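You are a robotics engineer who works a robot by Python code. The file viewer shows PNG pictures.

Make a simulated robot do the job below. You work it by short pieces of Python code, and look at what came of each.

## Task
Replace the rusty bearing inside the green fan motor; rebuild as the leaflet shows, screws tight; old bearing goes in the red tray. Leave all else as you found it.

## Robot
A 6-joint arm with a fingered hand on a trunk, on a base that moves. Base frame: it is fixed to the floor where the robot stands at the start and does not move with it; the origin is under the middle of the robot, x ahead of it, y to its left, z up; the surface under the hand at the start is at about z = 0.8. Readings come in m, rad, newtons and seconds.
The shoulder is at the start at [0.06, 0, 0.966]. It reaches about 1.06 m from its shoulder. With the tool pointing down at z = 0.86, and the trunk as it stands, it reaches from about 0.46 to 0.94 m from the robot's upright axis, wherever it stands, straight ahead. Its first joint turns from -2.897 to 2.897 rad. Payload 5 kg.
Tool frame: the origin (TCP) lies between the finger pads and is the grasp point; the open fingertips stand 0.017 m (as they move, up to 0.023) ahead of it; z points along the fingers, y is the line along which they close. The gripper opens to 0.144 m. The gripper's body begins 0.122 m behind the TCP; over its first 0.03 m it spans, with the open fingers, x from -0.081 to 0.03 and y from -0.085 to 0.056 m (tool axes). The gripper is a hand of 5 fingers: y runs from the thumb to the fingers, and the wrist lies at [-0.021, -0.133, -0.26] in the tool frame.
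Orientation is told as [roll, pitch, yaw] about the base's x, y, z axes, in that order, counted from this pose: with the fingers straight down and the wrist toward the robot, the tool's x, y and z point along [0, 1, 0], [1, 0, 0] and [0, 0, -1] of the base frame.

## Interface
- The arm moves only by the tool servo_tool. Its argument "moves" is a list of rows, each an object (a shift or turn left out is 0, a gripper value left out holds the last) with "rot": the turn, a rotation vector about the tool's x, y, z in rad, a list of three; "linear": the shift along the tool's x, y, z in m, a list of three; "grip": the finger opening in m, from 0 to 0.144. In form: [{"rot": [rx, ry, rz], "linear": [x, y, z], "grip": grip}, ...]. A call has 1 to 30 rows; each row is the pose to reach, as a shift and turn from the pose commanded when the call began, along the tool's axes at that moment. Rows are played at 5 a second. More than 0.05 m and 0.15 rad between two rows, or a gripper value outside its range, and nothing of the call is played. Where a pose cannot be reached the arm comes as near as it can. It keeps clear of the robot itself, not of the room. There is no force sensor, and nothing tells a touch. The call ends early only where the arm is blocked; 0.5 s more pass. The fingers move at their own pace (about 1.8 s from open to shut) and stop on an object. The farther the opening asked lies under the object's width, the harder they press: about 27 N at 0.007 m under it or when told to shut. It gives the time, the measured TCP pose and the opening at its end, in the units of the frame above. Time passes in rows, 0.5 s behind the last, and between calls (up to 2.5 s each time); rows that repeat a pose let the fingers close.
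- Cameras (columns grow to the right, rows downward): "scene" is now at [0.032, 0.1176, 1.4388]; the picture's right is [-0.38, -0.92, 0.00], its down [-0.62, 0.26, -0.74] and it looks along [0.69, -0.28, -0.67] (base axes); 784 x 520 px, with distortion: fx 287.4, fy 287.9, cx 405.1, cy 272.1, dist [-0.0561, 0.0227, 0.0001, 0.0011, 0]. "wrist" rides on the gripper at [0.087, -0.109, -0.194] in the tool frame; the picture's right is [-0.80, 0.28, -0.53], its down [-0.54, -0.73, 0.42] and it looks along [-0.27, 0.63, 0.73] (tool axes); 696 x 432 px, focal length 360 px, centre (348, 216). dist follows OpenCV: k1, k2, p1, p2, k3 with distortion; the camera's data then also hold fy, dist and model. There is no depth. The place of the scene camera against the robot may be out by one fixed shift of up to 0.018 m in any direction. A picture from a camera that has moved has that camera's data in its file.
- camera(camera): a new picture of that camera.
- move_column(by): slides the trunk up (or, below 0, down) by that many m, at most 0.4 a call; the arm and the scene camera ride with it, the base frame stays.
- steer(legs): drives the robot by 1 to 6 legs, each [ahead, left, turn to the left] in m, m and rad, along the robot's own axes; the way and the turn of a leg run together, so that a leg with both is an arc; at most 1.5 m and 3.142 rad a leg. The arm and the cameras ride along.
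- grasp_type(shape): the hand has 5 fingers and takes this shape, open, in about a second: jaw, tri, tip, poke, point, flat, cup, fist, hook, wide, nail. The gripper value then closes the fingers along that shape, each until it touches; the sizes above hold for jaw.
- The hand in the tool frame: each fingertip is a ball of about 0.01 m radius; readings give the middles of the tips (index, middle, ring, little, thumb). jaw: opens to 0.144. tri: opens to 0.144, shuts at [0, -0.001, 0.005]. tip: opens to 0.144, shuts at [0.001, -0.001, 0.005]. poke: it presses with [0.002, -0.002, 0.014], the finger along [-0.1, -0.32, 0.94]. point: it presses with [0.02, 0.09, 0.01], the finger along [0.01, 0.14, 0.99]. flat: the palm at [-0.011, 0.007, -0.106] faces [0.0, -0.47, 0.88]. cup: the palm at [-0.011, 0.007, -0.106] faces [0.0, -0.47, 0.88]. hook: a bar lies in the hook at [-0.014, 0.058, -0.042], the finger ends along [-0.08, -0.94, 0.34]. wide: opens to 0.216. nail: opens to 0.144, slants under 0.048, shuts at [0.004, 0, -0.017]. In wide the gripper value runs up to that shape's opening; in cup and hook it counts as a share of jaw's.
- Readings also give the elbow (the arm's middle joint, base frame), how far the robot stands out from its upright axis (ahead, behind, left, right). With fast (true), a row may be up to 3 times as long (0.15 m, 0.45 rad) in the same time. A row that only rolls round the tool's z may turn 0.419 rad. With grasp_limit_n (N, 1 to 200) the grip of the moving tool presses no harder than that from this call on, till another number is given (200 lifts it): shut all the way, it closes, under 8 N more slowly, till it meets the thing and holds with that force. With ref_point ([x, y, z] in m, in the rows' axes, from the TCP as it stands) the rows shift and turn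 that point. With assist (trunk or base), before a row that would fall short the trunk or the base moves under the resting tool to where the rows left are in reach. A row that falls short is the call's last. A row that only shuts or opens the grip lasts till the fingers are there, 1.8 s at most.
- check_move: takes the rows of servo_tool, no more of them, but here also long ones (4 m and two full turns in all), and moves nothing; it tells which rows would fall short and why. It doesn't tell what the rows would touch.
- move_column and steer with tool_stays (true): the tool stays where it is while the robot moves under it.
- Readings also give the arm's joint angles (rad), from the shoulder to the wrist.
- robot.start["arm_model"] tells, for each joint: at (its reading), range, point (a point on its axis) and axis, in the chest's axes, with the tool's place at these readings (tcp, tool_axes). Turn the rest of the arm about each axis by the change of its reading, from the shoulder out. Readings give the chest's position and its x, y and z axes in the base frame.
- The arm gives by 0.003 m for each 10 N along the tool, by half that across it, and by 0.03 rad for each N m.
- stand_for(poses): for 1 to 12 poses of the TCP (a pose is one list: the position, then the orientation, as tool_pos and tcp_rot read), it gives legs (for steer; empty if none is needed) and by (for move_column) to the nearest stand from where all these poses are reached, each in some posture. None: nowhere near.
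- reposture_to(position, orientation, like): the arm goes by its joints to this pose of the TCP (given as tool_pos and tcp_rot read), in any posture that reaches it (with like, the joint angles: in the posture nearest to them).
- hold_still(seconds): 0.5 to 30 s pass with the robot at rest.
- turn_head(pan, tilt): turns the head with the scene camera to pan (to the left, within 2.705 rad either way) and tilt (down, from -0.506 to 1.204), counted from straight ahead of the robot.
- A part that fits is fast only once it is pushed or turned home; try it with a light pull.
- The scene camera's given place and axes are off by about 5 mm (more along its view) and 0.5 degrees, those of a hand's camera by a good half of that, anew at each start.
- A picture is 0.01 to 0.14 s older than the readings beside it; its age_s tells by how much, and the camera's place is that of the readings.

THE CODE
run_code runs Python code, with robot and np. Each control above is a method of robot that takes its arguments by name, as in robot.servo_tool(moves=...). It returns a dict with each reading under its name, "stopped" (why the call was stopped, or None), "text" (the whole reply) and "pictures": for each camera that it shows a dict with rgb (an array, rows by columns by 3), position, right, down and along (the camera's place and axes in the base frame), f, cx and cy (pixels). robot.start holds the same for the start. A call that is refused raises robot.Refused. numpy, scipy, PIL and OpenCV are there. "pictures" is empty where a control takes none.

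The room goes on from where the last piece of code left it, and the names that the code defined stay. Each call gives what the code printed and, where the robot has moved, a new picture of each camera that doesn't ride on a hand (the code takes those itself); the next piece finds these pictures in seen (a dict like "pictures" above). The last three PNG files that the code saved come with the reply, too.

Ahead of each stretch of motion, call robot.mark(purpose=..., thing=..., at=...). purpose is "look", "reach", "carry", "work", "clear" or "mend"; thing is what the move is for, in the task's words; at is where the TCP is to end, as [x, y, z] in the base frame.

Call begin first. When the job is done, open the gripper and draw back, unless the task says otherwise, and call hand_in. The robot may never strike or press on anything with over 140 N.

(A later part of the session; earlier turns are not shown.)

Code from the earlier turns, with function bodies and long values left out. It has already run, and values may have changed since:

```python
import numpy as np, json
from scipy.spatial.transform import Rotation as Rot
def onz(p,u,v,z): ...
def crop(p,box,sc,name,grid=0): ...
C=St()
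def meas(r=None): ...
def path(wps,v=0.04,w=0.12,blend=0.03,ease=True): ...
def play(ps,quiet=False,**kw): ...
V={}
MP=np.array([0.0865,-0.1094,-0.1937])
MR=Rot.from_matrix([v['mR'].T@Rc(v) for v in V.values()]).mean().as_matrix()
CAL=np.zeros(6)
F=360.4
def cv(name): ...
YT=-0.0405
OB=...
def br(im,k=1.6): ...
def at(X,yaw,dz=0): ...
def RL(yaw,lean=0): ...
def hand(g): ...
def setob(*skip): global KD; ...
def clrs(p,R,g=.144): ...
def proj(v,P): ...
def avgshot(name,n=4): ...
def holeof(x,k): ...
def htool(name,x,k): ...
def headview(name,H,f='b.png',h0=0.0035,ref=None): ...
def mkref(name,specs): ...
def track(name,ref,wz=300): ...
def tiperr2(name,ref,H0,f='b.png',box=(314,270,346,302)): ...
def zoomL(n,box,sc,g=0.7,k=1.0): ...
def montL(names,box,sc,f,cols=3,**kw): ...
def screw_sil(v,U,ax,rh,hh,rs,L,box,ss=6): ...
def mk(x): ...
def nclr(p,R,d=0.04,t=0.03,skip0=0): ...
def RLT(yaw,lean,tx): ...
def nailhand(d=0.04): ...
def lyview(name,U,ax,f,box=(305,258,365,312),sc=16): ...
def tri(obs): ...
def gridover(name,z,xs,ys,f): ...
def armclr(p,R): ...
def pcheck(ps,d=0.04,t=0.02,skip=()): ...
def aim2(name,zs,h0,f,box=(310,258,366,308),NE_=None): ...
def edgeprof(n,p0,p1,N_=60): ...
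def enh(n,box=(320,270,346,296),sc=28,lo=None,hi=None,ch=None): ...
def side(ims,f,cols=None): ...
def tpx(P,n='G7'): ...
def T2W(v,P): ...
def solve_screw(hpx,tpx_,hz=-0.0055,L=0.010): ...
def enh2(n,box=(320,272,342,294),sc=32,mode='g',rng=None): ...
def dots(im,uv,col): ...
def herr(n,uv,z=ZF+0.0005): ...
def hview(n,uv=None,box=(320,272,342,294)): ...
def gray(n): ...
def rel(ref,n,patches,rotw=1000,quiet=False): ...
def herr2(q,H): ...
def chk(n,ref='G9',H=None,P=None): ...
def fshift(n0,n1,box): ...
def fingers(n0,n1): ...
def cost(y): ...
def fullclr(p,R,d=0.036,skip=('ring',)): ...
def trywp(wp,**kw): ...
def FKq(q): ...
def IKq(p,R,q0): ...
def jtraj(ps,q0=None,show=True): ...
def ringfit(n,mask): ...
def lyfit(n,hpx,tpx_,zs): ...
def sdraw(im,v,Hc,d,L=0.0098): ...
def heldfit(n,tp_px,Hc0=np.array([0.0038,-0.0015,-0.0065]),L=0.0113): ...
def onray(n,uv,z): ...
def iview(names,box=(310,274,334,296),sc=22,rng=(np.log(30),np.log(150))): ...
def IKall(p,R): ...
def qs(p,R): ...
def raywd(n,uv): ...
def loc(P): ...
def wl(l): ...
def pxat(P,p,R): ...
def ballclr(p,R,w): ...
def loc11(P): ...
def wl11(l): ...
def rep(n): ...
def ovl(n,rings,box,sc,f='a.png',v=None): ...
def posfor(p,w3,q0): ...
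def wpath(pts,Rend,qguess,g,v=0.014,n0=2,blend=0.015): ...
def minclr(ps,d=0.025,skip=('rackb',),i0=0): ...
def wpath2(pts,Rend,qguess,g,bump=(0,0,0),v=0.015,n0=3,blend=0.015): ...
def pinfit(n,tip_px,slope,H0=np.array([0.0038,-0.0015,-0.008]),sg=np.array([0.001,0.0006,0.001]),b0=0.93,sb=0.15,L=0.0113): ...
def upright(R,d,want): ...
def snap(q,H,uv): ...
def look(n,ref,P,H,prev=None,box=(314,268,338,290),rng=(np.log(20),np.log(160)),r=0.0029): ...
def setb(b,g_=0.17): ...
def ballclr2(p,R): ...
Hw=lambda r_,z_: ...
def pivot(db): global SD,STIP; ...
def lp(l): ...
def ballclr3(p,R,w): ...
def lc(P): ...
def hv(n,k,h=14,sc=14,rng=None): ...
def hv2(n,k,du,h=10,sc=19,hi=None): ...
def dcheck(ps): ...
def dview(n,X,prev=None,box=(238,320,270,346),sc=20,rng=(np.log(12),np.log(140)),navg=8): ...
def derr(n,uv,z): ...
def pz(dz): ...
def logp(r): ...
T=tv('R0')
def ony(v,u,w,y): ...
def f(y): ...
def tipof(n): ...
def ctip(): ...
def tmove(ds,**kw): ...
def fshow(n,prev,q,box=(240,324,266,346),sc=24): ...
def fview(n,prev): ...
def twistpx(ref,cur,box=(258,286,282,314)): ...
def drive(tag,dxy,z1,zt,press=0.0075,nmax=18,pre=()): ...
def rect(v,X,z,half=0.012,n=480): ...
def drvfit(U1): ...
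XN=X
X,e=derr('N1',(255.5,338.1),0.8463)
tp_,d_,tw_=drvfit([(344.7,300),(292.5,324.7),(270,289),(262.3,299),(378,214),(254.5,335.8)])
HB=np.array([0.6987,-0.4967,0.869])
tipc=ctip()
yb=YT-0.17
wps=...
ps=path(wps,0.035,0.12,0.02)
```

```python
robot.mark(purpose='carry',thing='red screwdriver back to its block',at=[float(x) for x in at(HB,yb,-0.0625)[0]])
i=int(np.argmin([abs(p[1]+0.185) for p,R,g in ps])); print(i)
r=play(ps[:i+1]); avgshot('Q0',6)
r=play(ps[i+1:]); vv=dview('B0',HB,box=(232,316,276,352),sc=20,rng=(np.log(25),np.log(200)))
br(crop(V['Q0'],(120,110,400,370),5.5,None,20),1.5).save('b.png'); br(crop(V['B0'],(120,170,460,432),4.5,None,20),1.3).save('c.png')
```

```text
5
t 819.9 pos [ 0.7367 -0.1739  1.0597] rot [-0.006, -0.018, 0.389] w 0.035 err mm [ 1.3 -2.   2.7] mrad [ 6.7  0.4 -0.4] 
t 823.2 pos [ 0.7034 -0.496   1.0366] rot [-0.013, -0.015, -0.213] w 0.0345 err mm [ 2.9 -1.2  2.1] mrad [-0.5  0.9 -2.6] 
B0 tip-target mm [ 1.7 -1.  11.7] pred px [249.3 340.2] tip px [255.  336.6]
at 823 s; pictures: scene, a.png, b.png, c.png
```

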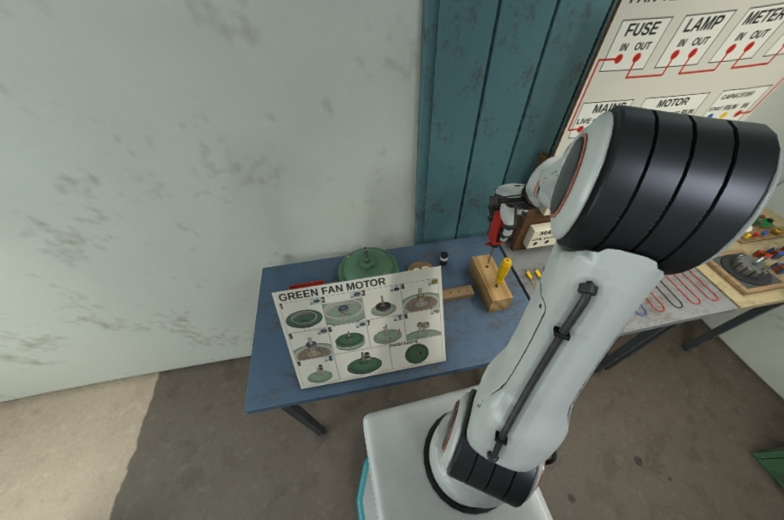

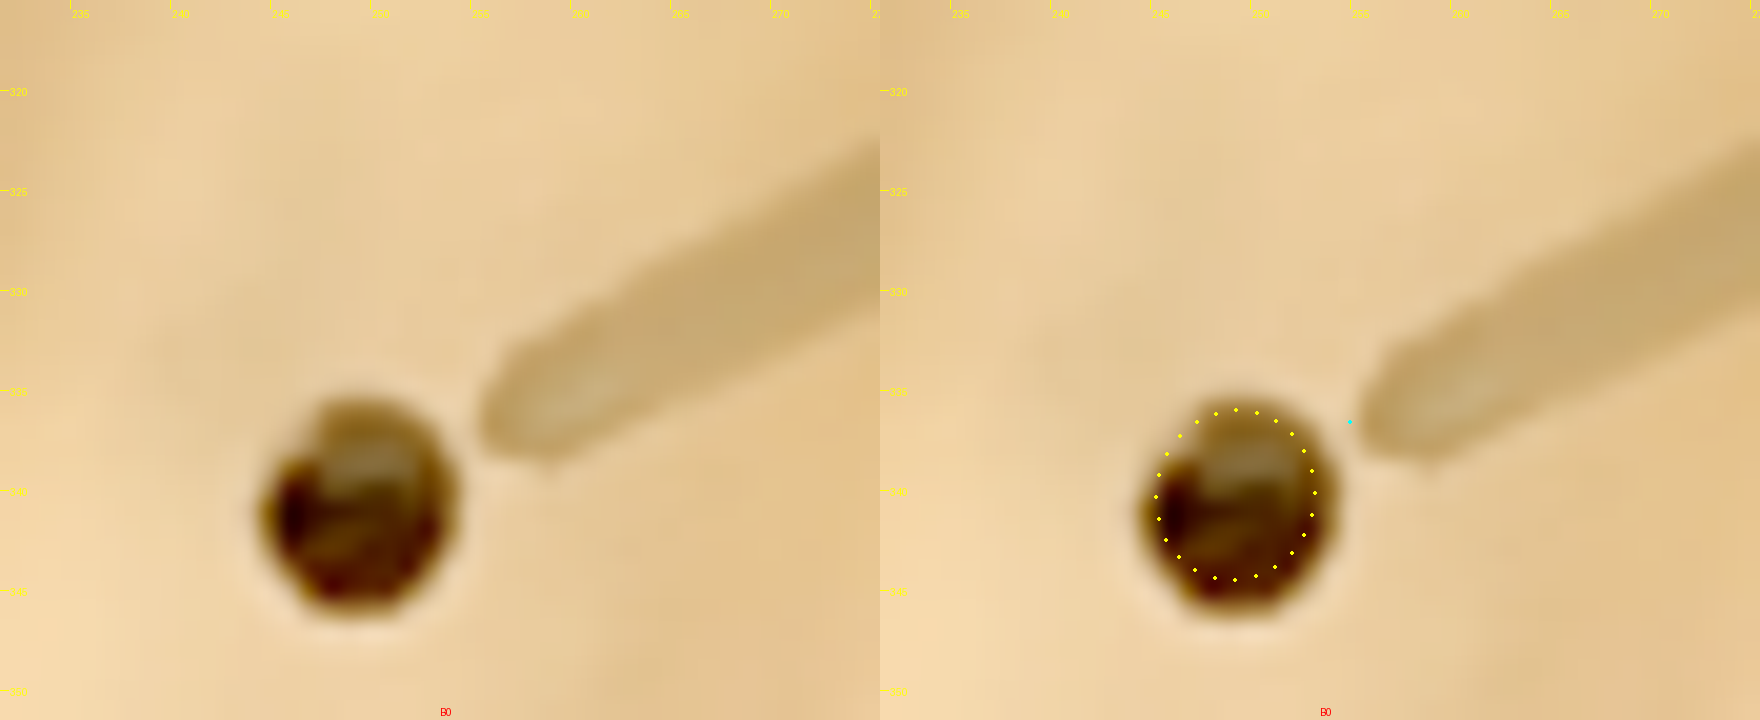

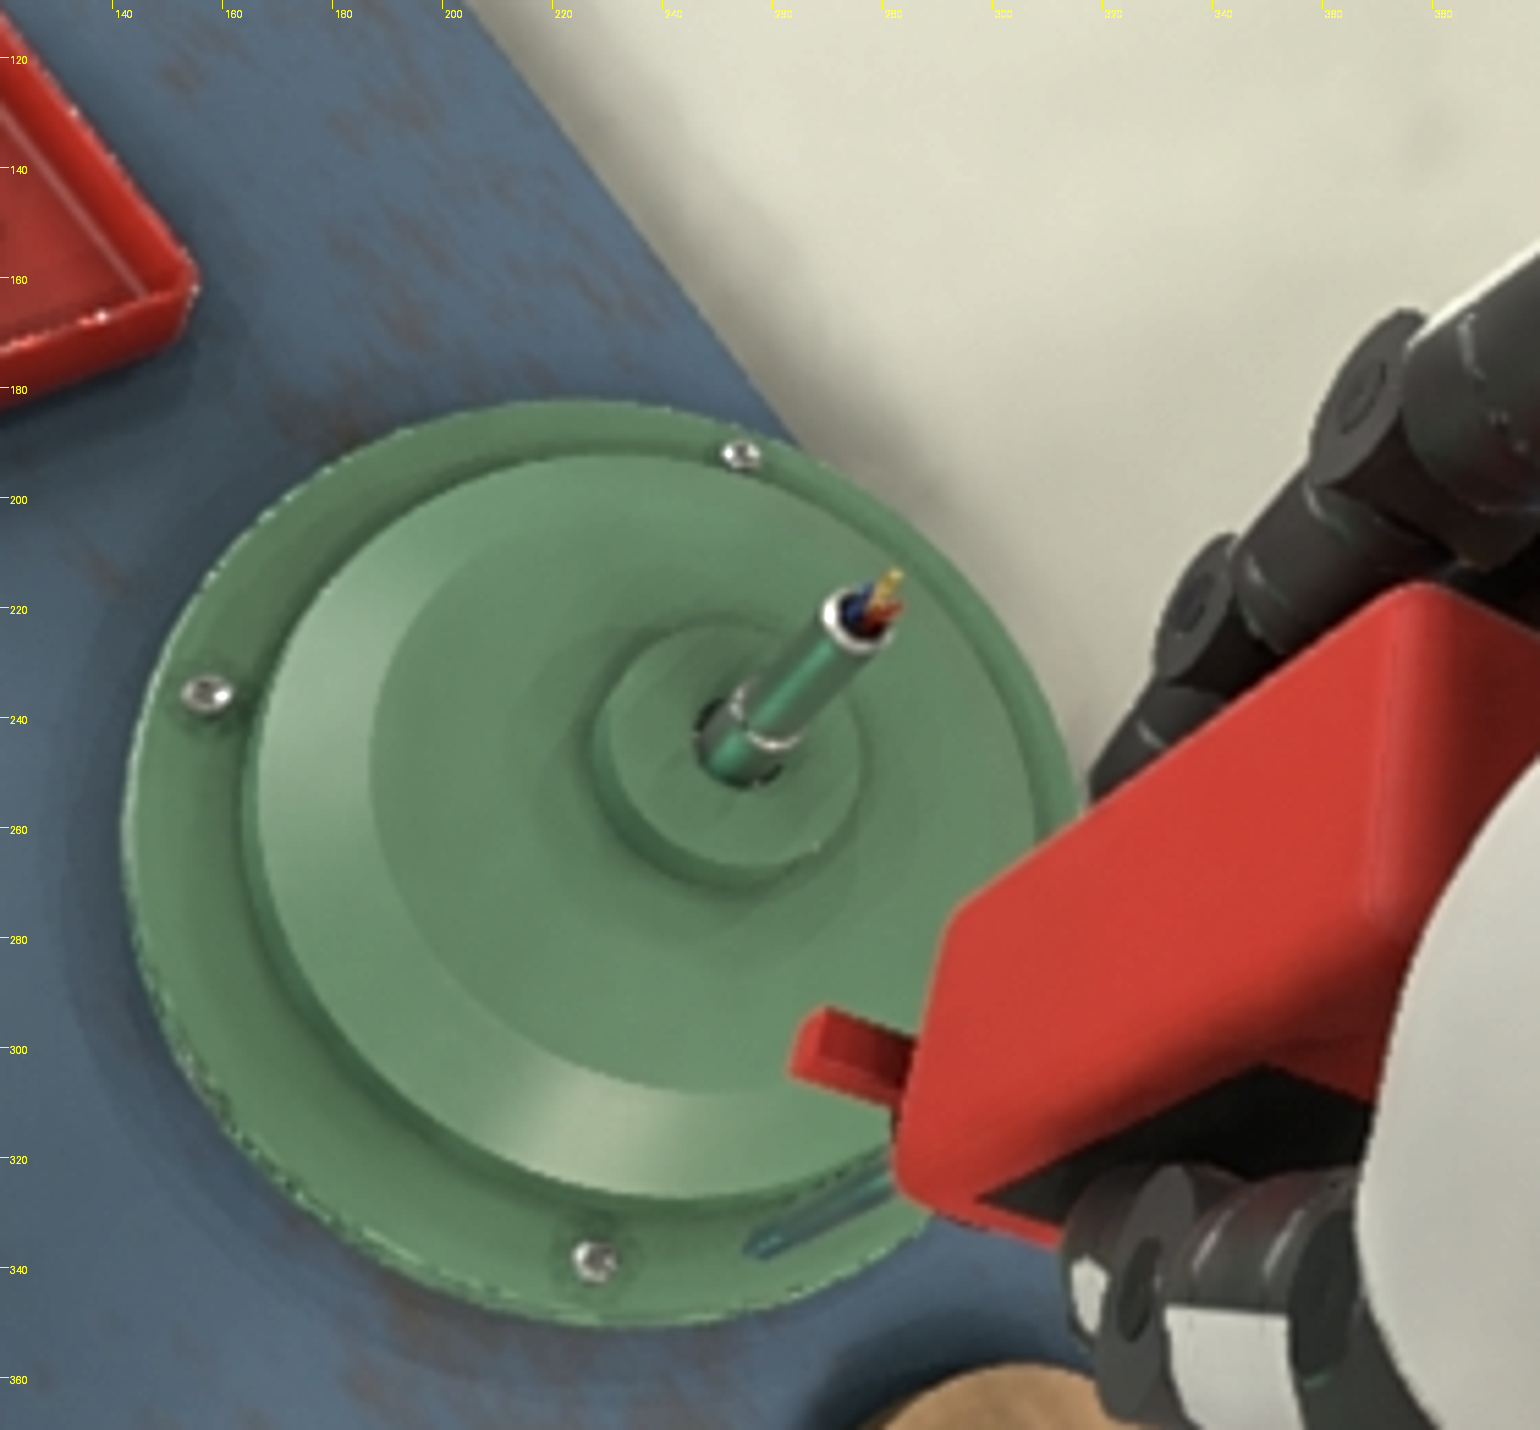

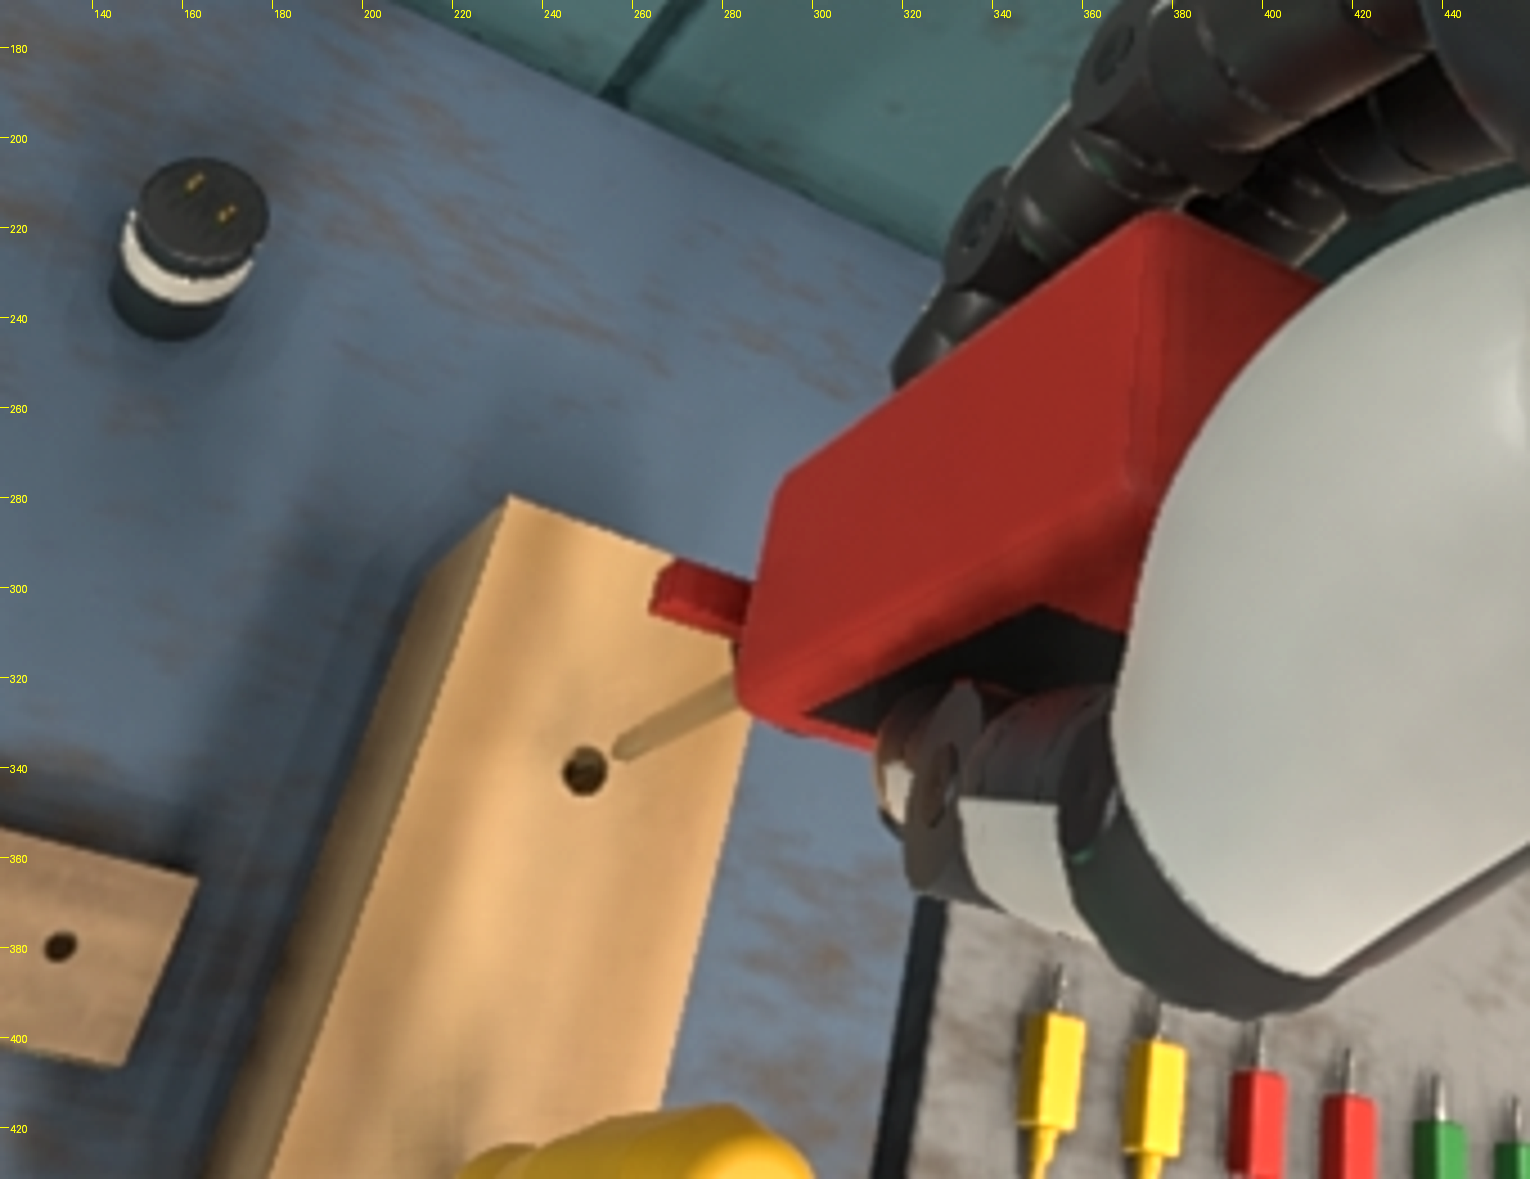

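```python
tp_,d_,tw_=drvfit([(350.3,303.3),(297.5,327.7),(270.5,293.5),(263.7,304.3),(377.5,216),(256.0,336.8)])
TIP=onz(T,256.1,336.8,0.1555)
X,e=derr('B0',(249.4,340.7),0.869); e*=1000
r=tmove([(e[0],e[1],-4),(e[0],e[1],-9),(e[0],e[1],-14),(e[0],e[1],-19)])
vv=dview('B1',X,prev='B0',box=(238,322,270,348),sc=19,rng=(np.log(25),np.log(200))); print(twistpx('B0','B1'))
```

```text
[-3.1 -0.4 -2.3] [ 0.015  0.016 -0.217] [-0.4 -0.1 -0.2 -0.3  0.9  0.4  0.4  0.5 -0.3 -0.1 -0.4 -0.2 -0.6] tip [-0.001  -0.0037  0.1557] [[255.6 336.9]] dir [ 0.013 -0.021  1.   ]
err mm [ -2.1   1.9 -11.7]
t 824.2 cmd tip [ 0.6966 -0.4959  0.86  ] meas tip [ 0.6978 -0.497   0.8624] err [ 1.3 -1.   2.4] w 0.0345 thumb [-0.0085, -0.0299, 0.0031]
B1 tip-target mm [-0.3 -0.4 -7.3] pred px [258.6 335. ] tip px [256.1 336.8]
[ 0.1524 -0.5954]
at 824 s; pictures: scene, a.png
```

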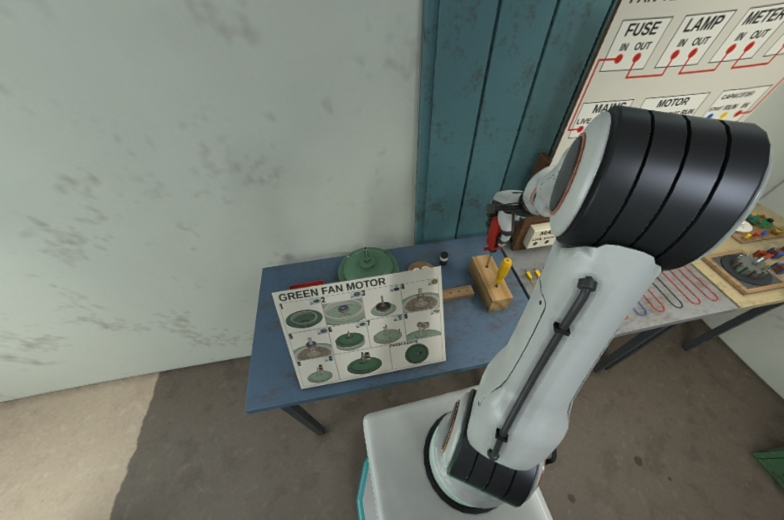

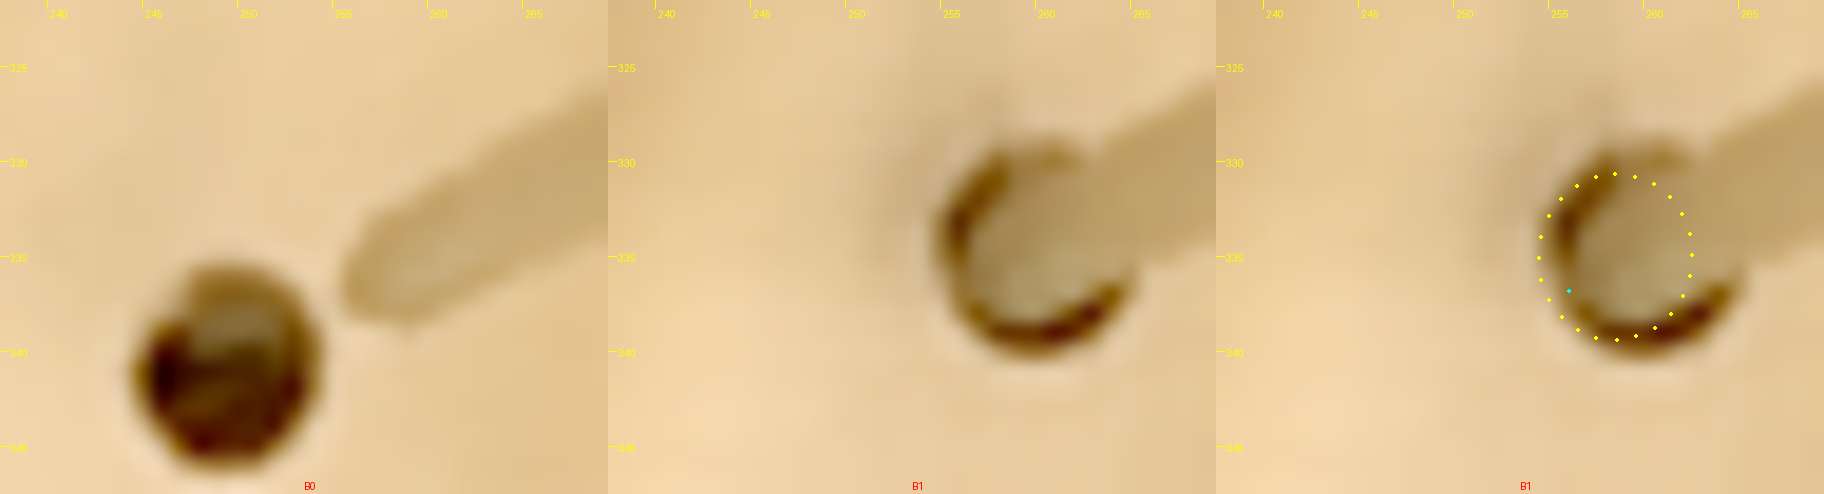

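```python
DD=d_; tipc=ctip()
pe,Re=at([tipc[0],tipc[1]+0.0003,0.8045],YT-0.21); print(pe,C.p)
ps=path([(pe+[0,0,0.008],Re,0.0)],0.009,0.12,0,ease=False)+[(pe+[0,0,0.003],Re,0.0),(pe+[0,0,-0.001],Re,0.0)]
r=play(ps); avgshot('B2',4); print(twistpx('B0','B2'))
br(crop(V['B2'],(120,170,460,432),4.5,None,20),1.3).save('a.png')
print(OB['red'].min(0),OB['red'].max(0),OB['holder'].min(0),OB['holder'].max(0),OB['yel'].min(0),OB['yel'].max(0),OB['block'].min(0),OB['block'].max(0))
```

```text
[ 0.6977 -0.4924  0.96  ] [ 0.6984 -0.4929  1.0155]
t 826.2 pos [ 0.7013 -0.4927  0.9626] rot [-0.014, -0.019, -0.249] w 0.0348 err mm [ 3.6 -0.3  3.6] mrad [-0.5  2.4  1.3] 
[ 0.0046 -0.7236]
[ 0.679 -0.517  0.905] [ 0.719 -0.479  1.025] [ 0.7384 -0.3163  0.8397] [ 0.7763 -0.2526  0.8447] [ 0.6006 -0.5108  0.885 ] [ 0.63   -0.4812  0.985 ] [ 0.561 -0.534  0.81 ] [ 0.753  -0.4568  0.869 ]
at 826 s; pictures: scene, a.png
```

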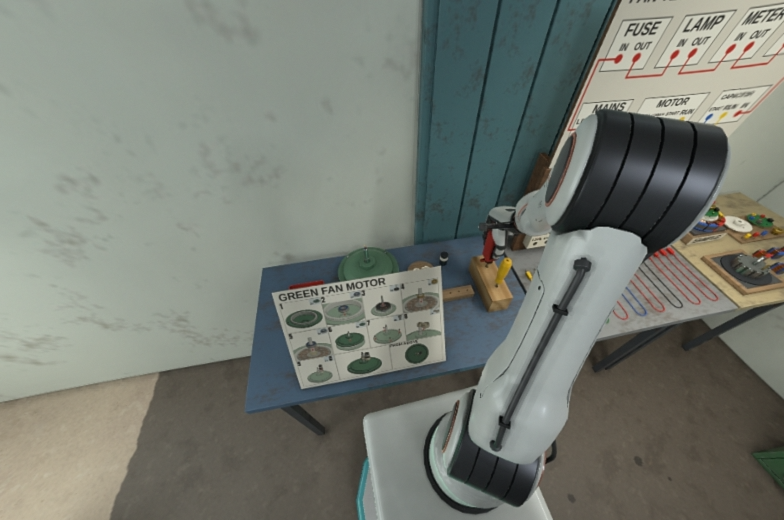

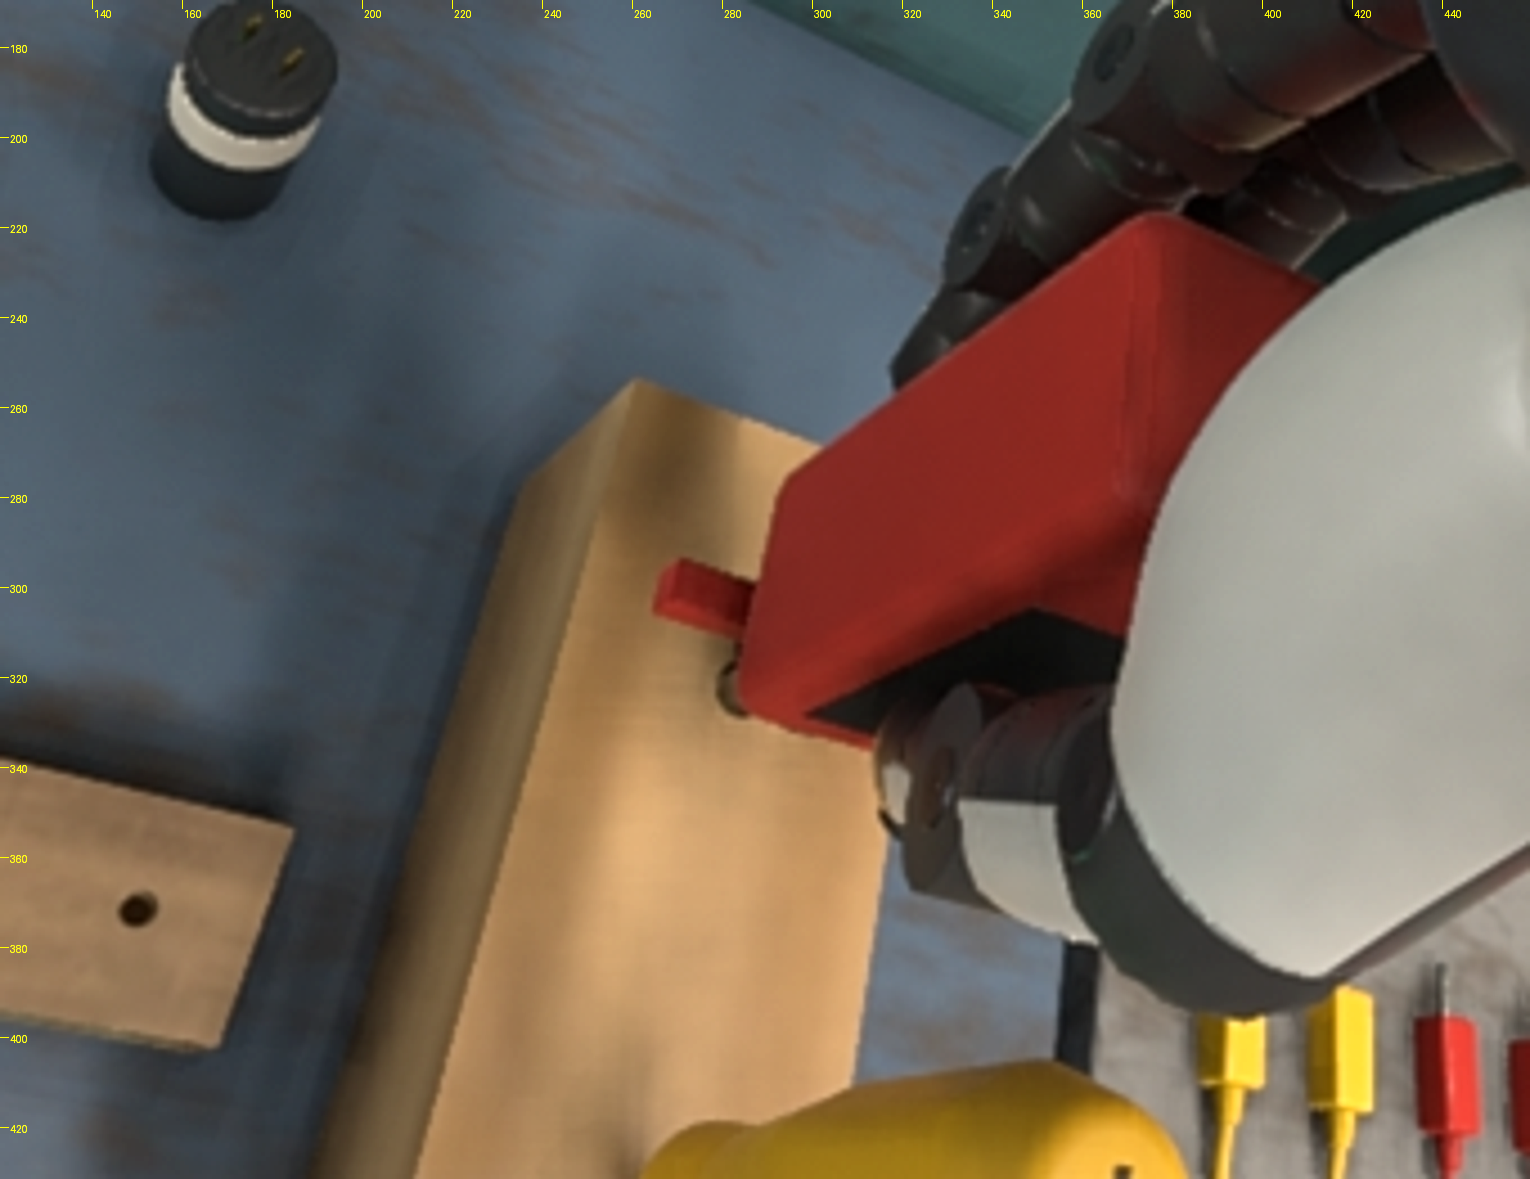

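```python
robot.mark(purpose='clear',thing='red screwdriver',at=[float(v) for v in C.p+[0,0,0.03]])
p1=C.p+[-0.001,-0.001,0.002]
r=play([(p1,C.R,0.058),(p1+[0,0,0.001],C.R,0.058),(p1+[0,0,0.012],C.R,0.058),(p1+[0,0,0.033],C.R,0.058)]); avgshot('B3',6)
vv=cv('B3'); im=br(crop(V['B3'],(200,200,420,400),7,None,10),1.5); im.save('a.png'); print(r['fingertips'])
```

```text
t 827.5 pos [ 0.6981 -0.4944  0.9957] rot [-0.011, -0.017, -0.249] w 0.0582 err mm [ 1.4 -1.   1.7] mrad [2.9 3.6 1.4] 
[[0.0129, 0.0383, 0.0053], [-0.0117, 0.0396, 0.0054], [-0.0345, -0.0094, -0.0836], [-0.0521, -0.0109, -0.0923], [-0.0004, -0.0404, 0.0049]]
at 827 s; pictures: scene, a.png
```

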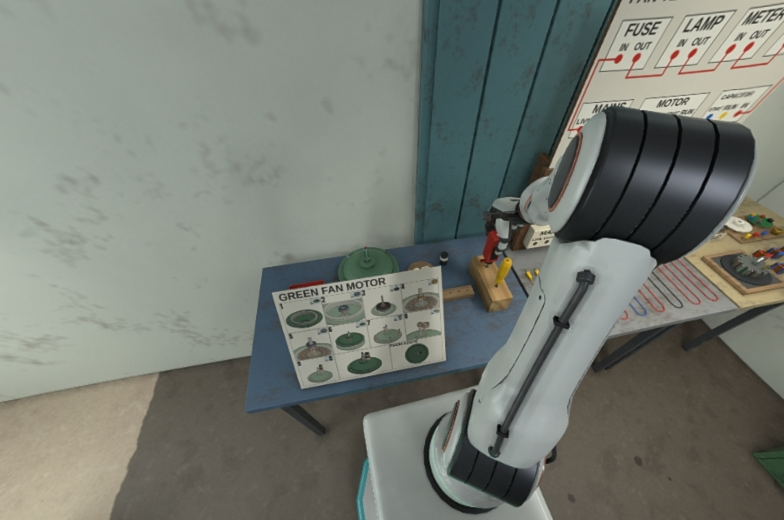

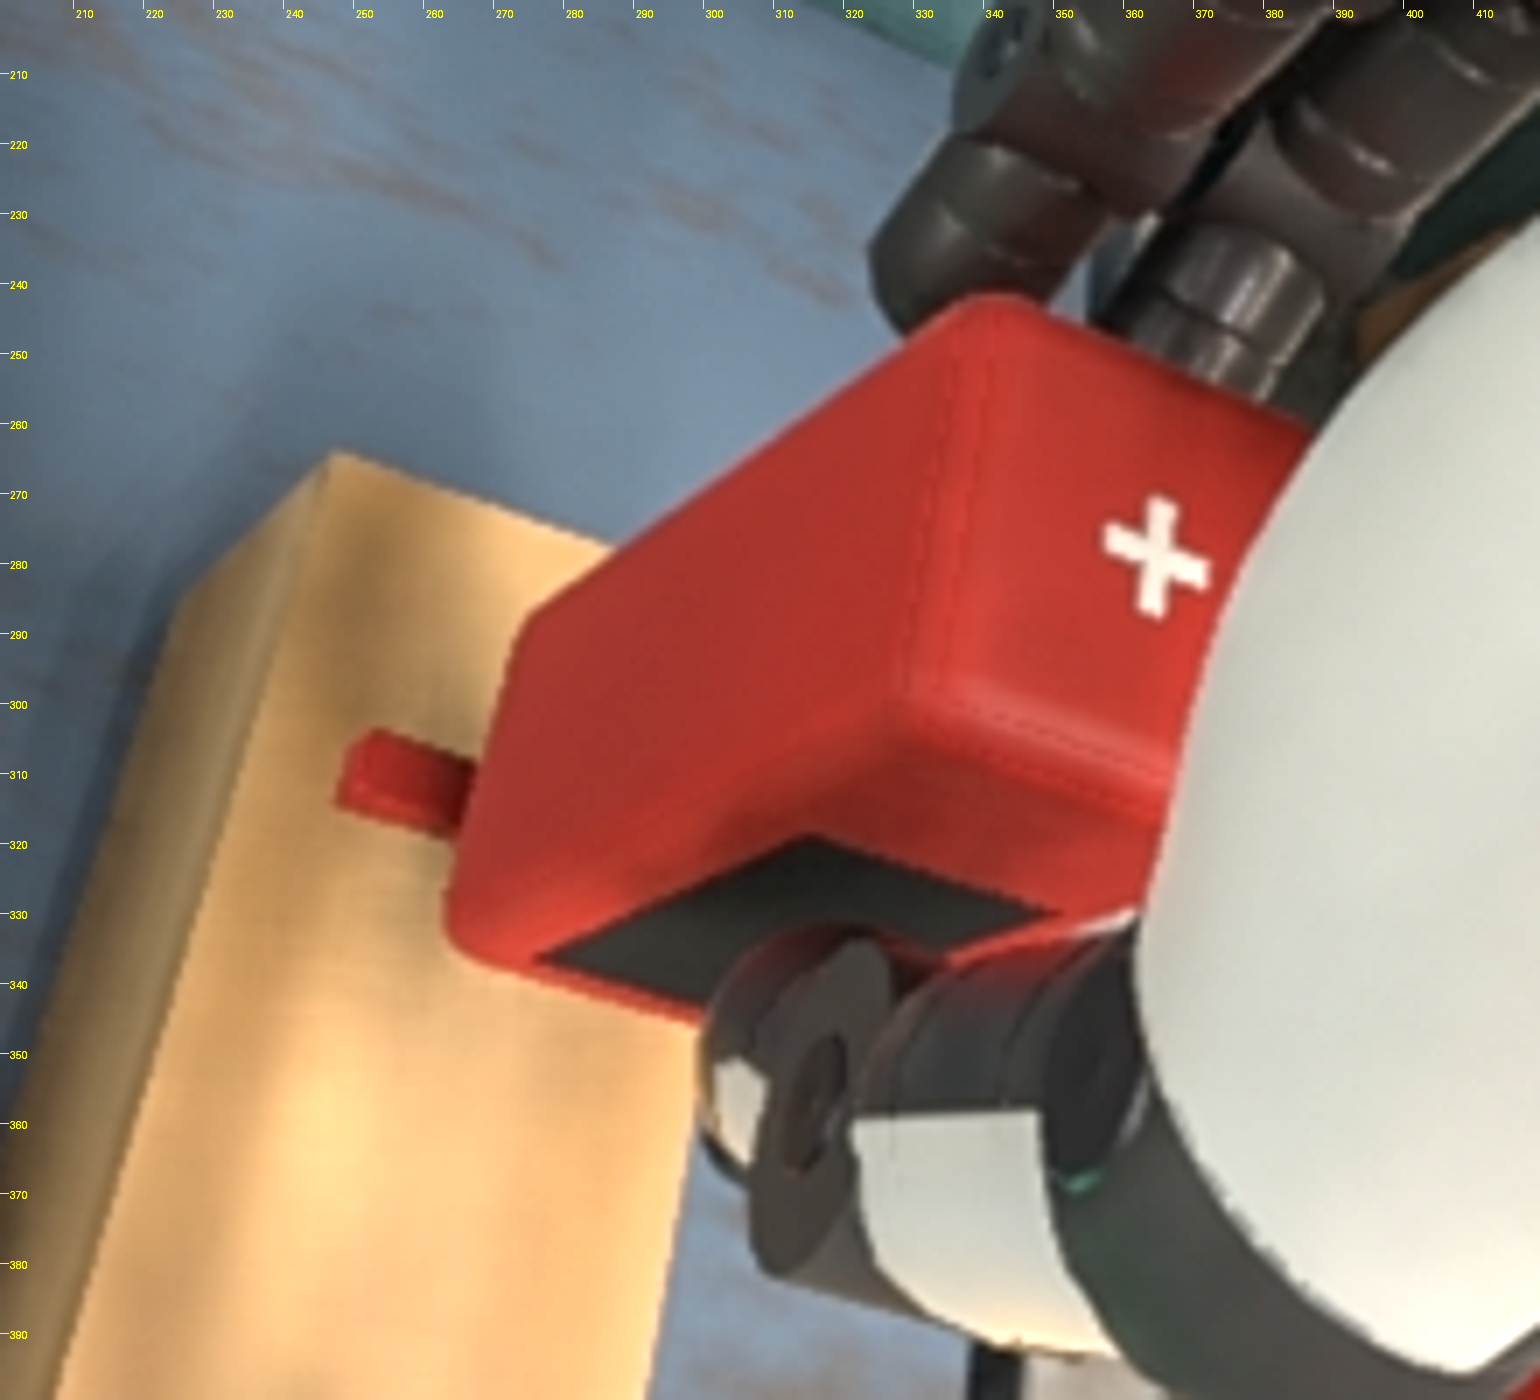

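```python
vv=cv('B3'); SE=onz(vv,250.4,309.0,0.9085); top=onz(vv,364.8,279,1.0145); print('slider end',SE.round(4),'top centre',top.round(4))
a=onz(vv,253.5,303.7,0.9125); b=onz(vv,267.5,308.5,0.9125); print('slider dir',((a-b)/np.linalg.norm(a-b)).round(3),np.linalg.norm(a-b).round(4))
g=np.mgrid[-0.018:0.0181:0.003,-0.018:0.0181:0.003,0.912:1.0161:0.004].reshape(3,-1).T; OB['red2']=g+[top[0],top[1],0]
skip=[k for k in OB if k not in ('leaf','yel','block','wall','shaft','cap','dome','ring','holder','rackb','red2')]; setob(*skip)
THB=np.array([0,-0.083,0.003]); Rs_=RL(-0.10,0.30); print((Rs_@[0,0,1]).round(2))
def thumb_at(d): return SE+np.array([0.04*d,0.0105+d,-0.001])-Rs_@THB
Pa=thumb_at(0.012)
wps=[(C.p+[0.002,0.030,0.004],RL(-0.2,0.05),0.062),(C.p+[0.012,0.062,0.0],RL(-0.15,0.15),0.075),(Pa+[-0.01,0.008,0.035],Rs_,0.144),(Pa,Rs_,0.144)]
ps=path(wps,0.018,0.08,0.01); print(len(ps),Pa)
gp=C.g; gs=[]
for p,R,g_ in ps:
    gp=gp+np.clip(g_-gp,-0.016,0.016); c=clrs(p,R,gp); print(p.round(3),round(gp,3),{k:round(v,3) for k,v in c.items() if v<0.03})
c=clrs(thumb_at(-0.009),Rs_,0.144); print('end',{k:round(v,3) for k,v in c.items() if v<0.04}); jtraj(ps)
```

```text
slider end [ 0.6989 -0.4648  0.9085] top centre [ 0.701  -0.5006  1.0145]
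slider dir [0.07  0.998 0.   ] 0.0122
[-0.03 -0.29 -0.96]
12 [ 0.782  -0.4497  0.9104]
[ 0.697 -0.485  0.995] 0.062 {'yel': 0.022, 'red2': 0.008}
[ 0.698 -0.469  0.997] 0.062 {'red2': 0.011}
[ 0.702 -0.453  0.997] 0.075 {'red2': 0.027}
[ 0.707 -0.438  0.995] 0.075 {}
[ 0.717 -0.433  0.988] 0.091 {}
[ 0.73  -0.435  0.978] 0.107 {'red2': 0.026}
[ 0.743 -0.437  0.968] 0.123 {'red2': 0.022}
[ 0.756 -0.439  0.958] 0.139 {'red2': 0.026}
[ 0.768 -0.441  0.948] 0.144 {}
[ 0.775 -0.444  0.934] 0.144 {}
[ 0.78  -0.448  0.918] 0.144 {}
[ 0.782 -0.45   0.91 ] 0.144 {'red2': 0.03}
end {'block': 0.027, 'red2': 0.009}
end [ 0.36  0.53  0.    1.92 -1.77  0.08  1.34] min|q5| 0.08 max step [0.06 0.04 0.   0.03 0.43 0.06 0.42] q4 range -1.77 0.76 q6 range -1.23 1.34
at 827 s; pictures: none, as the robot has not moved
```

```python
q0=np.array(C.last['joint angles']); print(q0)
```

```text
[ 0.632  0.286  0.     2.023  0.761  0.347 -1.23 ]
at 827 s; pictures: none, as the robot has not moved
```

```python
res=[]
for yaw in (-0.3,-0.1,0.1,0.3):
  for lean in (0.15,0.22,0.3):
    for tx in (-0.3,-0.2,0.2,0.3):
        Rs_=RLT(yaw,lean,tx); pe=thumb_at(-0.009); q=IKq(pe,Rs_,q0); c=clrs(pe,Rs_,0.144); Q,rad=hand(0.144); Qw=pe+Q@Rs_.T
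        dred=np.sort(KD['red2'].query(Qw)[0]-rad)[:3]
        if q[5]>0.25: res.append((round(np.abs(q-q0).max(),2),yaw,lean,tx,q[4:].round(2),dred.round(3),{k:round(v,3) for k,v in c.items() if v<0.04 and k!='red2'},'low',round((Qw[:,2]-rad).min(),3)))
for r_ in sorted(res,key=lambda a:a[0])[:14]: print(r_)
```

```text
(0.39, 0.3, 0.15, 0.2, array([ 0.37,  0.49, -1.31]), array([0.008, 0.01 , 0.017]), {'block': 0.027}, 'low', 0.864)
(0.43, 0.3, 0.22, 0.2, array([ 0.33,  0.38, -1.24]), array([0.01 , 0.01 , 0.021]), {'block': 0.027}, 'low', 0.864)
(0.53, 0.3, 0.3, 0.2, array([ 0.23,  0.27, -1.1 ]), array([0.01 , 0.012, 0.026]), {'block': 0.027}, 'low', 0.865)
(0.57, 0.1, 0.15, 0.2, array([ 0.19,  0.43, -0.94]), array([0.008, 0.01 , 0.013]), {'block': 0.027}, 'low', 0.864)
(0.66, 0.3, 0.15, 0.3, array([ 0.1 ,  0.57, -1.08]), array([0.009, 0.01 , 0.019]), {'block': 0.027}, 'low', 0.848)
(0.72, 0.1, 0.22, 0.2, array([ 0.04,  0.35, -0.77]), array([0.01 , 0.01 , 0.018]), {'block': 0.027}, 'low', 0.864)
(0.74, 0.3, 0.22, 0.3, array([ 0.02,  0.48, -0.97]), array([0.01 , 0.011, 0.023]), {'block': 0.027}, 'low', 0.849)
(0.8, 0.1, 0.15, 0.3, array([-0.04,  0.55, -0.76]), array([0.008, 0.01 , 0.014]), {'block': 0.027}, 'low', 0.848)
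(0.82, -0.1, 0.15, 0.2, array([-0.06,  0.4 , -0.51]), array([0.007, 0.009, 0.009]), {'block': 0.027}, 'low', 0.864)
(0.9, 0.3, 0.3, 0.3, array([-0.13,  0.38, -0.77]), array([0.01 , 0.013, 0.027]), {'block': 0.027}, 'low', 0.85)
(0.94, 0.1, 0.22, 0.3, array([-0.18,  0.49, -0.61]), array([0.01 , 0.01 , 0.018]), {'block': 0.027}, 'low', 0.849)
(0.96, -0.1, 0.15, 0.3, array([-0.2 ,  0.56, -0.45]), array([0.007, 0.009, 0.009]), {'block': 0.027}, 'low', 0.848)
(0.99, 0.1, 0.3, 0.2, array([-0.23,  0.28, -0.47]), array([0.009, 0.012, 0.023]), {'block': 0.027}, 'low', 0.865)
(1.04, -0.1, 0.22, 0.2, array([-0.28,  0.37, -0.29]), array([0.009, 0.009, 0.013]), {'block': 0.027}, 'low', 0.864)
at 827 s; pictures: none, as the robot has not moved
```

```python
Rs_=RLT(0.15,0.22,0.2); Pa=thumb_at(0.012)
wps=[(C.p+[0.002,0.030,0.004],RLT(-0.2,0.03,0.02),0.064),(C.p+[0.012,0.064,0.0],RLT(-0.1,0.1,0.07),0.075),(Pa+[-0.008,0.008,0.035],Rs_,0.144),(Pa,Rs_,0.144)]
ps=path(wps,0.018,0.08,0.01); gp=C.g; cm={}
for p,R,g_ in ps:
    gp=gp+np.clip(g_-gp,-0.016,0.016); c=clrs(p,R,gp)
    for k,v in c.items(): cm[k]=round(min(cm.get(k,9),v),3)
print(len(ps),cm); Qj=jtraj(ps)
assert min(cm.values())>0.006 and np.abs(Qj[:,5]).min()>0.2
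robot.mark(purpose='reach',thing="screwdriver's direction slider (set it back)",at=[float(v) for v in Pa])
r=play(ps); print(r['fingertips']); avgshot('B4',6); vv=cv('B4')
tb=vv['tp']+vv['tR']@np.array(r['fingertips'][4]); print('thumb-slider mm',((tb-SE)*1000).round(1),proj(vv,SE),proj(vv,tb))
im=br(crop(V['B4'],(180,250,420,432),7,None,10),1.5); im.save('a.png')
```

```text
12 {'leaf': 0.089, 'yel': 0.022, 'block': 0.032, 'wall': 0.053, 'shaft': 0.249, 'cap': 0.053, 'dome': 0.206, 'ring': 0.119, 'holder': 0.137, 'rackb': 0.074, 'red2': 0.009}
end [ 0.38  0.62  0.    1.75  0.08  0.33 -0.81] min|q5| 0.33 max step [0.05 0.05 0.   0.05 0.13 0.03 0.11] q4 range 0.04 0.76 q6 range -1.23 -0.78
t 830.4 pos [ 0.7802 -0.4339  0.8971] rot [-0.223, 0.198, 0.103] w 0.1441 err mm [-0.6 -0.9  2.8] mrad [ 1.   3.  -3.1] 
[[0.0129, 0.0819, 0.005], [-0.0124, 0.082, 0.0056], [-0.0349, -0.0095, -0.078], [-0.0518, -0.0108, -0.0884], [-0.0008, -0.0821, 0.0037]]
thumb-slider mm [ 1.  20.9  0.7] [[314.1069 446.7955]] [[289.8551 426.8305]]
at 830 s; pictures: scene, a.png
```

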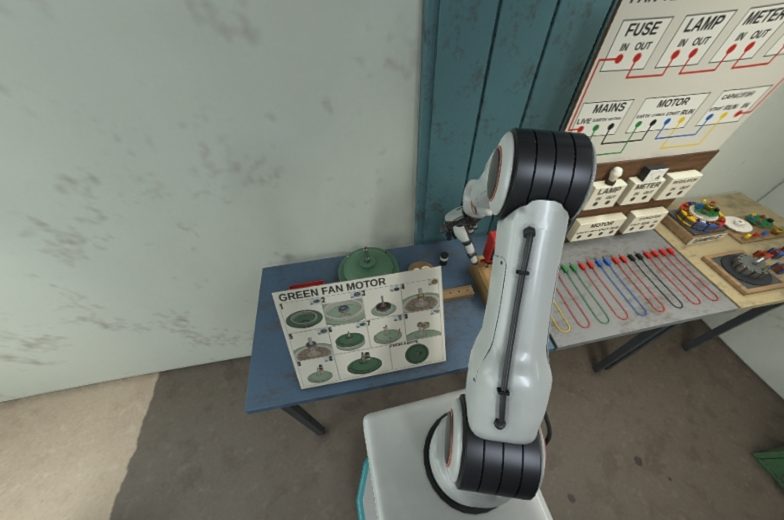

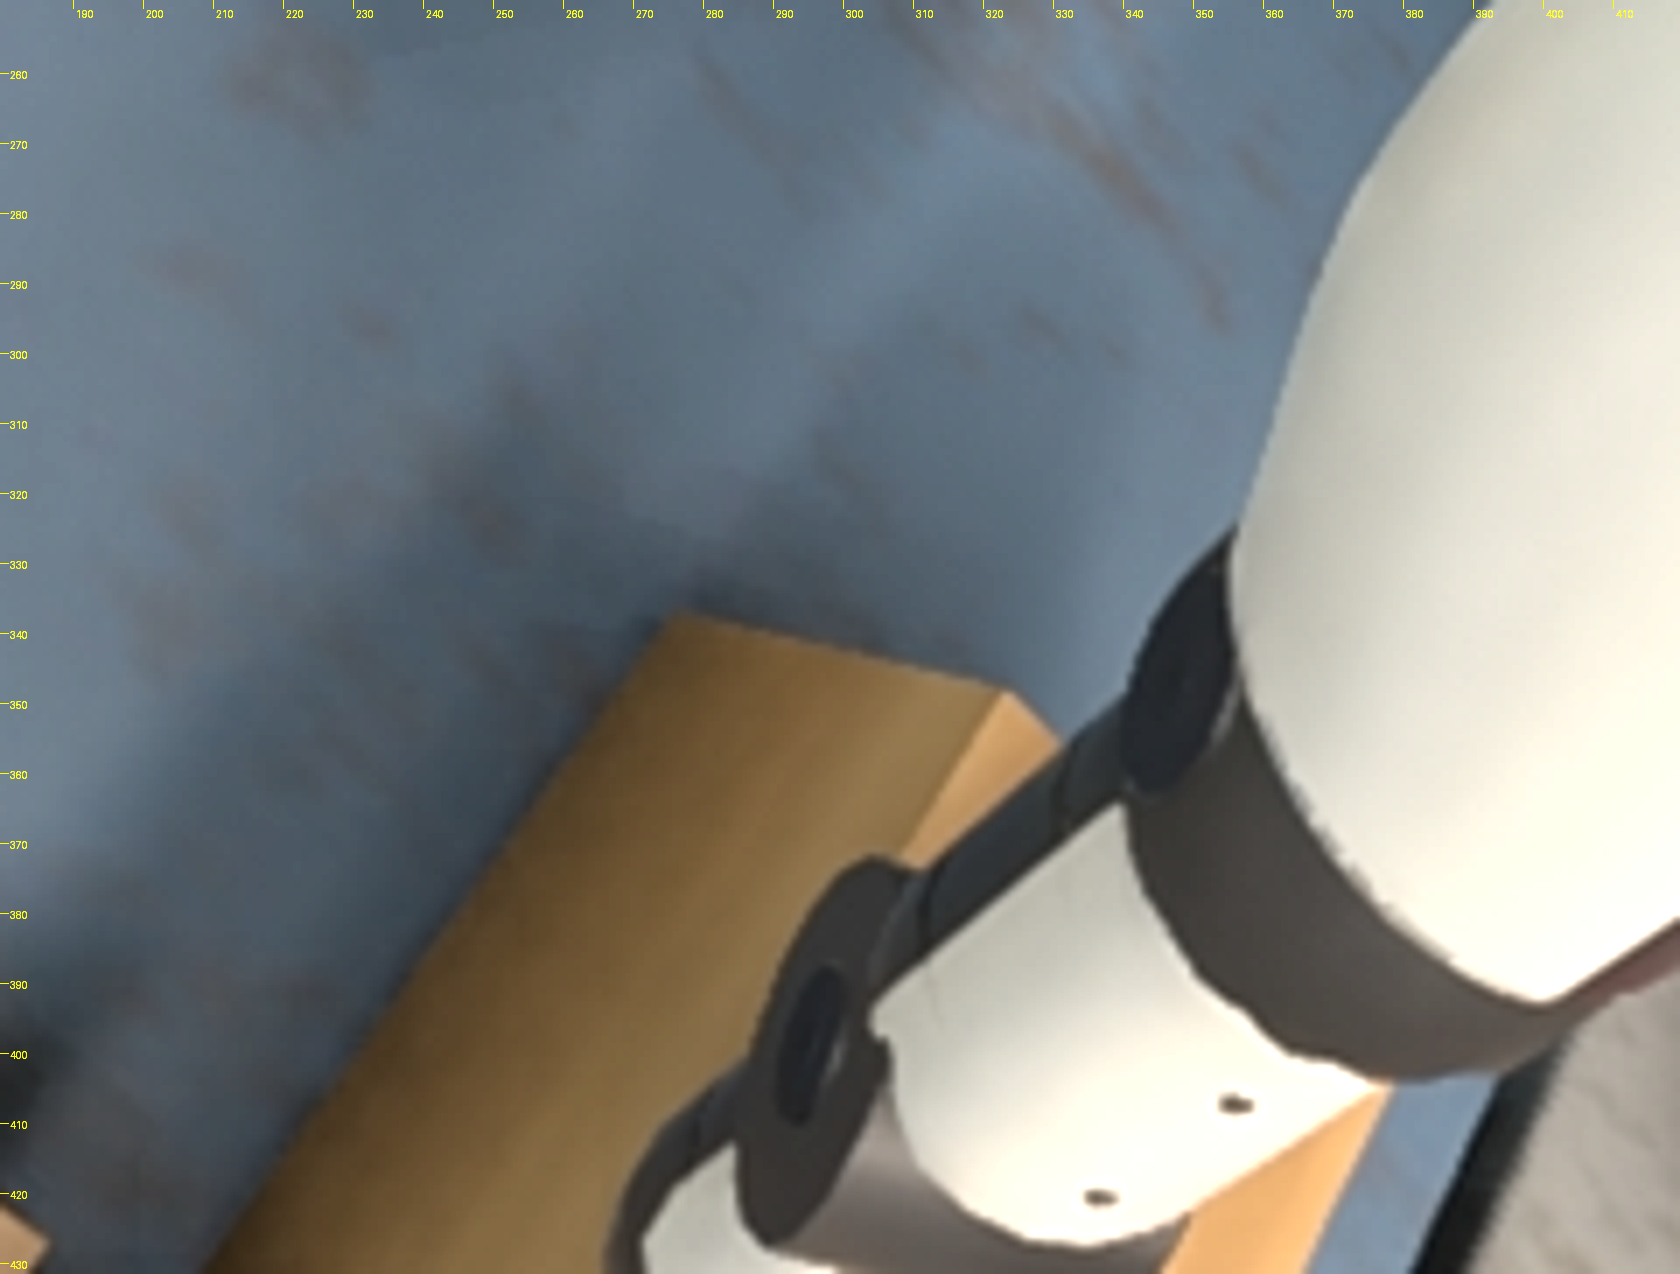

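```python
p0=C.p.copy(); robot.mark(purpose='work',thing="screwdriver's direction slider (set it back)",at=[float(v) for v in p0+[-0.002,-0.019,-0.0015]])
r=play([(p0+np.array(d)/1000,C.R,0.144) for d in [(-1,-5,-1.5),(-1.2,-9,-1.5),(-1.4,-12,-1.5),(-1.6,-15,-1.5),(-1.8,-17.5,-1.5),(-1.9,-19,-1.5)]]); print(r['fingertips'][4])
mp,mR=meas(r); print('thumb-slider mm',((mp+mR@np.array(r['fingertips'][4])-SE)*1000).round(1))
S1=np.mean([robot.camera(camera='scene')['pictures']['scene']['rgb'].astype(float) for _ in range(6)],0).astype(np.uint8)
crop(S1,(450,215,520,300),12,'a.png',10)
def pxat(p,R,X):
    Rr=R@MR@Rot.from_rotvec(CAL[3:]).as_matrix(); d=(np.atleast_2d(X)-(p+R@(MP+CAL[:3])))@Rr; return np.c_[347.5+F*d[:,0]/d[:,2],215.5+F*d[:,1]/d[:,2]]
for p in [(0.765,-0.41,0.95),(0.75,-0.41,0.97),(0.74,-0.40,0.97),(0.735,-0.42,0.99),(0.73,-0.38,0.97),(0.72,-0.40,0.97)]:
    print(p,[pxat(np.array(p),RLT(*a),SE+[0,-0.006,0])[0].round() for a in [(0.15,0.22,0.2),(0.15,0.1,0.1),(0.15,0,0),(0,0,0.1)]])
```

```text
t 832.1 pos [ 0.7792 -0.452   0.8945] rot [-0.225, 0.2, 0.097] w 0.1441 err mm [ 0.3 -0.   1.7] mrad [-1.2  4.8 -8.7] 
[0.0019, -0.0823, 0.0035]
thumb-slider mm [-0.8  6.  -1.4]
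(0.765, -0.41, 0.95) [array([311., 418.]), array([322., 432.]), array([334., 443.]), array([348., 427.])]
(0.75, -0.41, 0.97) [array([307., 391.]), array([318., 406.]), array([329., 420.]), array([341., 403.])]
(0.74, -0.4, 0.97) [array([322., 385.]), array([333., 401.]), array([345., 413.]), array([356., 394.])]
(0.735, -0.42, 0.99) [array([295., 362.]), array([305., 378.]), array([315., 393.]), array([325., 377.])]
(0.73, -0.38, 0.97) [array([343., 387.]), array([357., 402.]), array([370., 415.]), array([379., 392.])]
(0.72, -0.4, 0.97) [array([334., 362.]), array([345., 376.]), array([355., 388.]), array([364., 369.])]
at 832 s; pictures: scene, a.png
```

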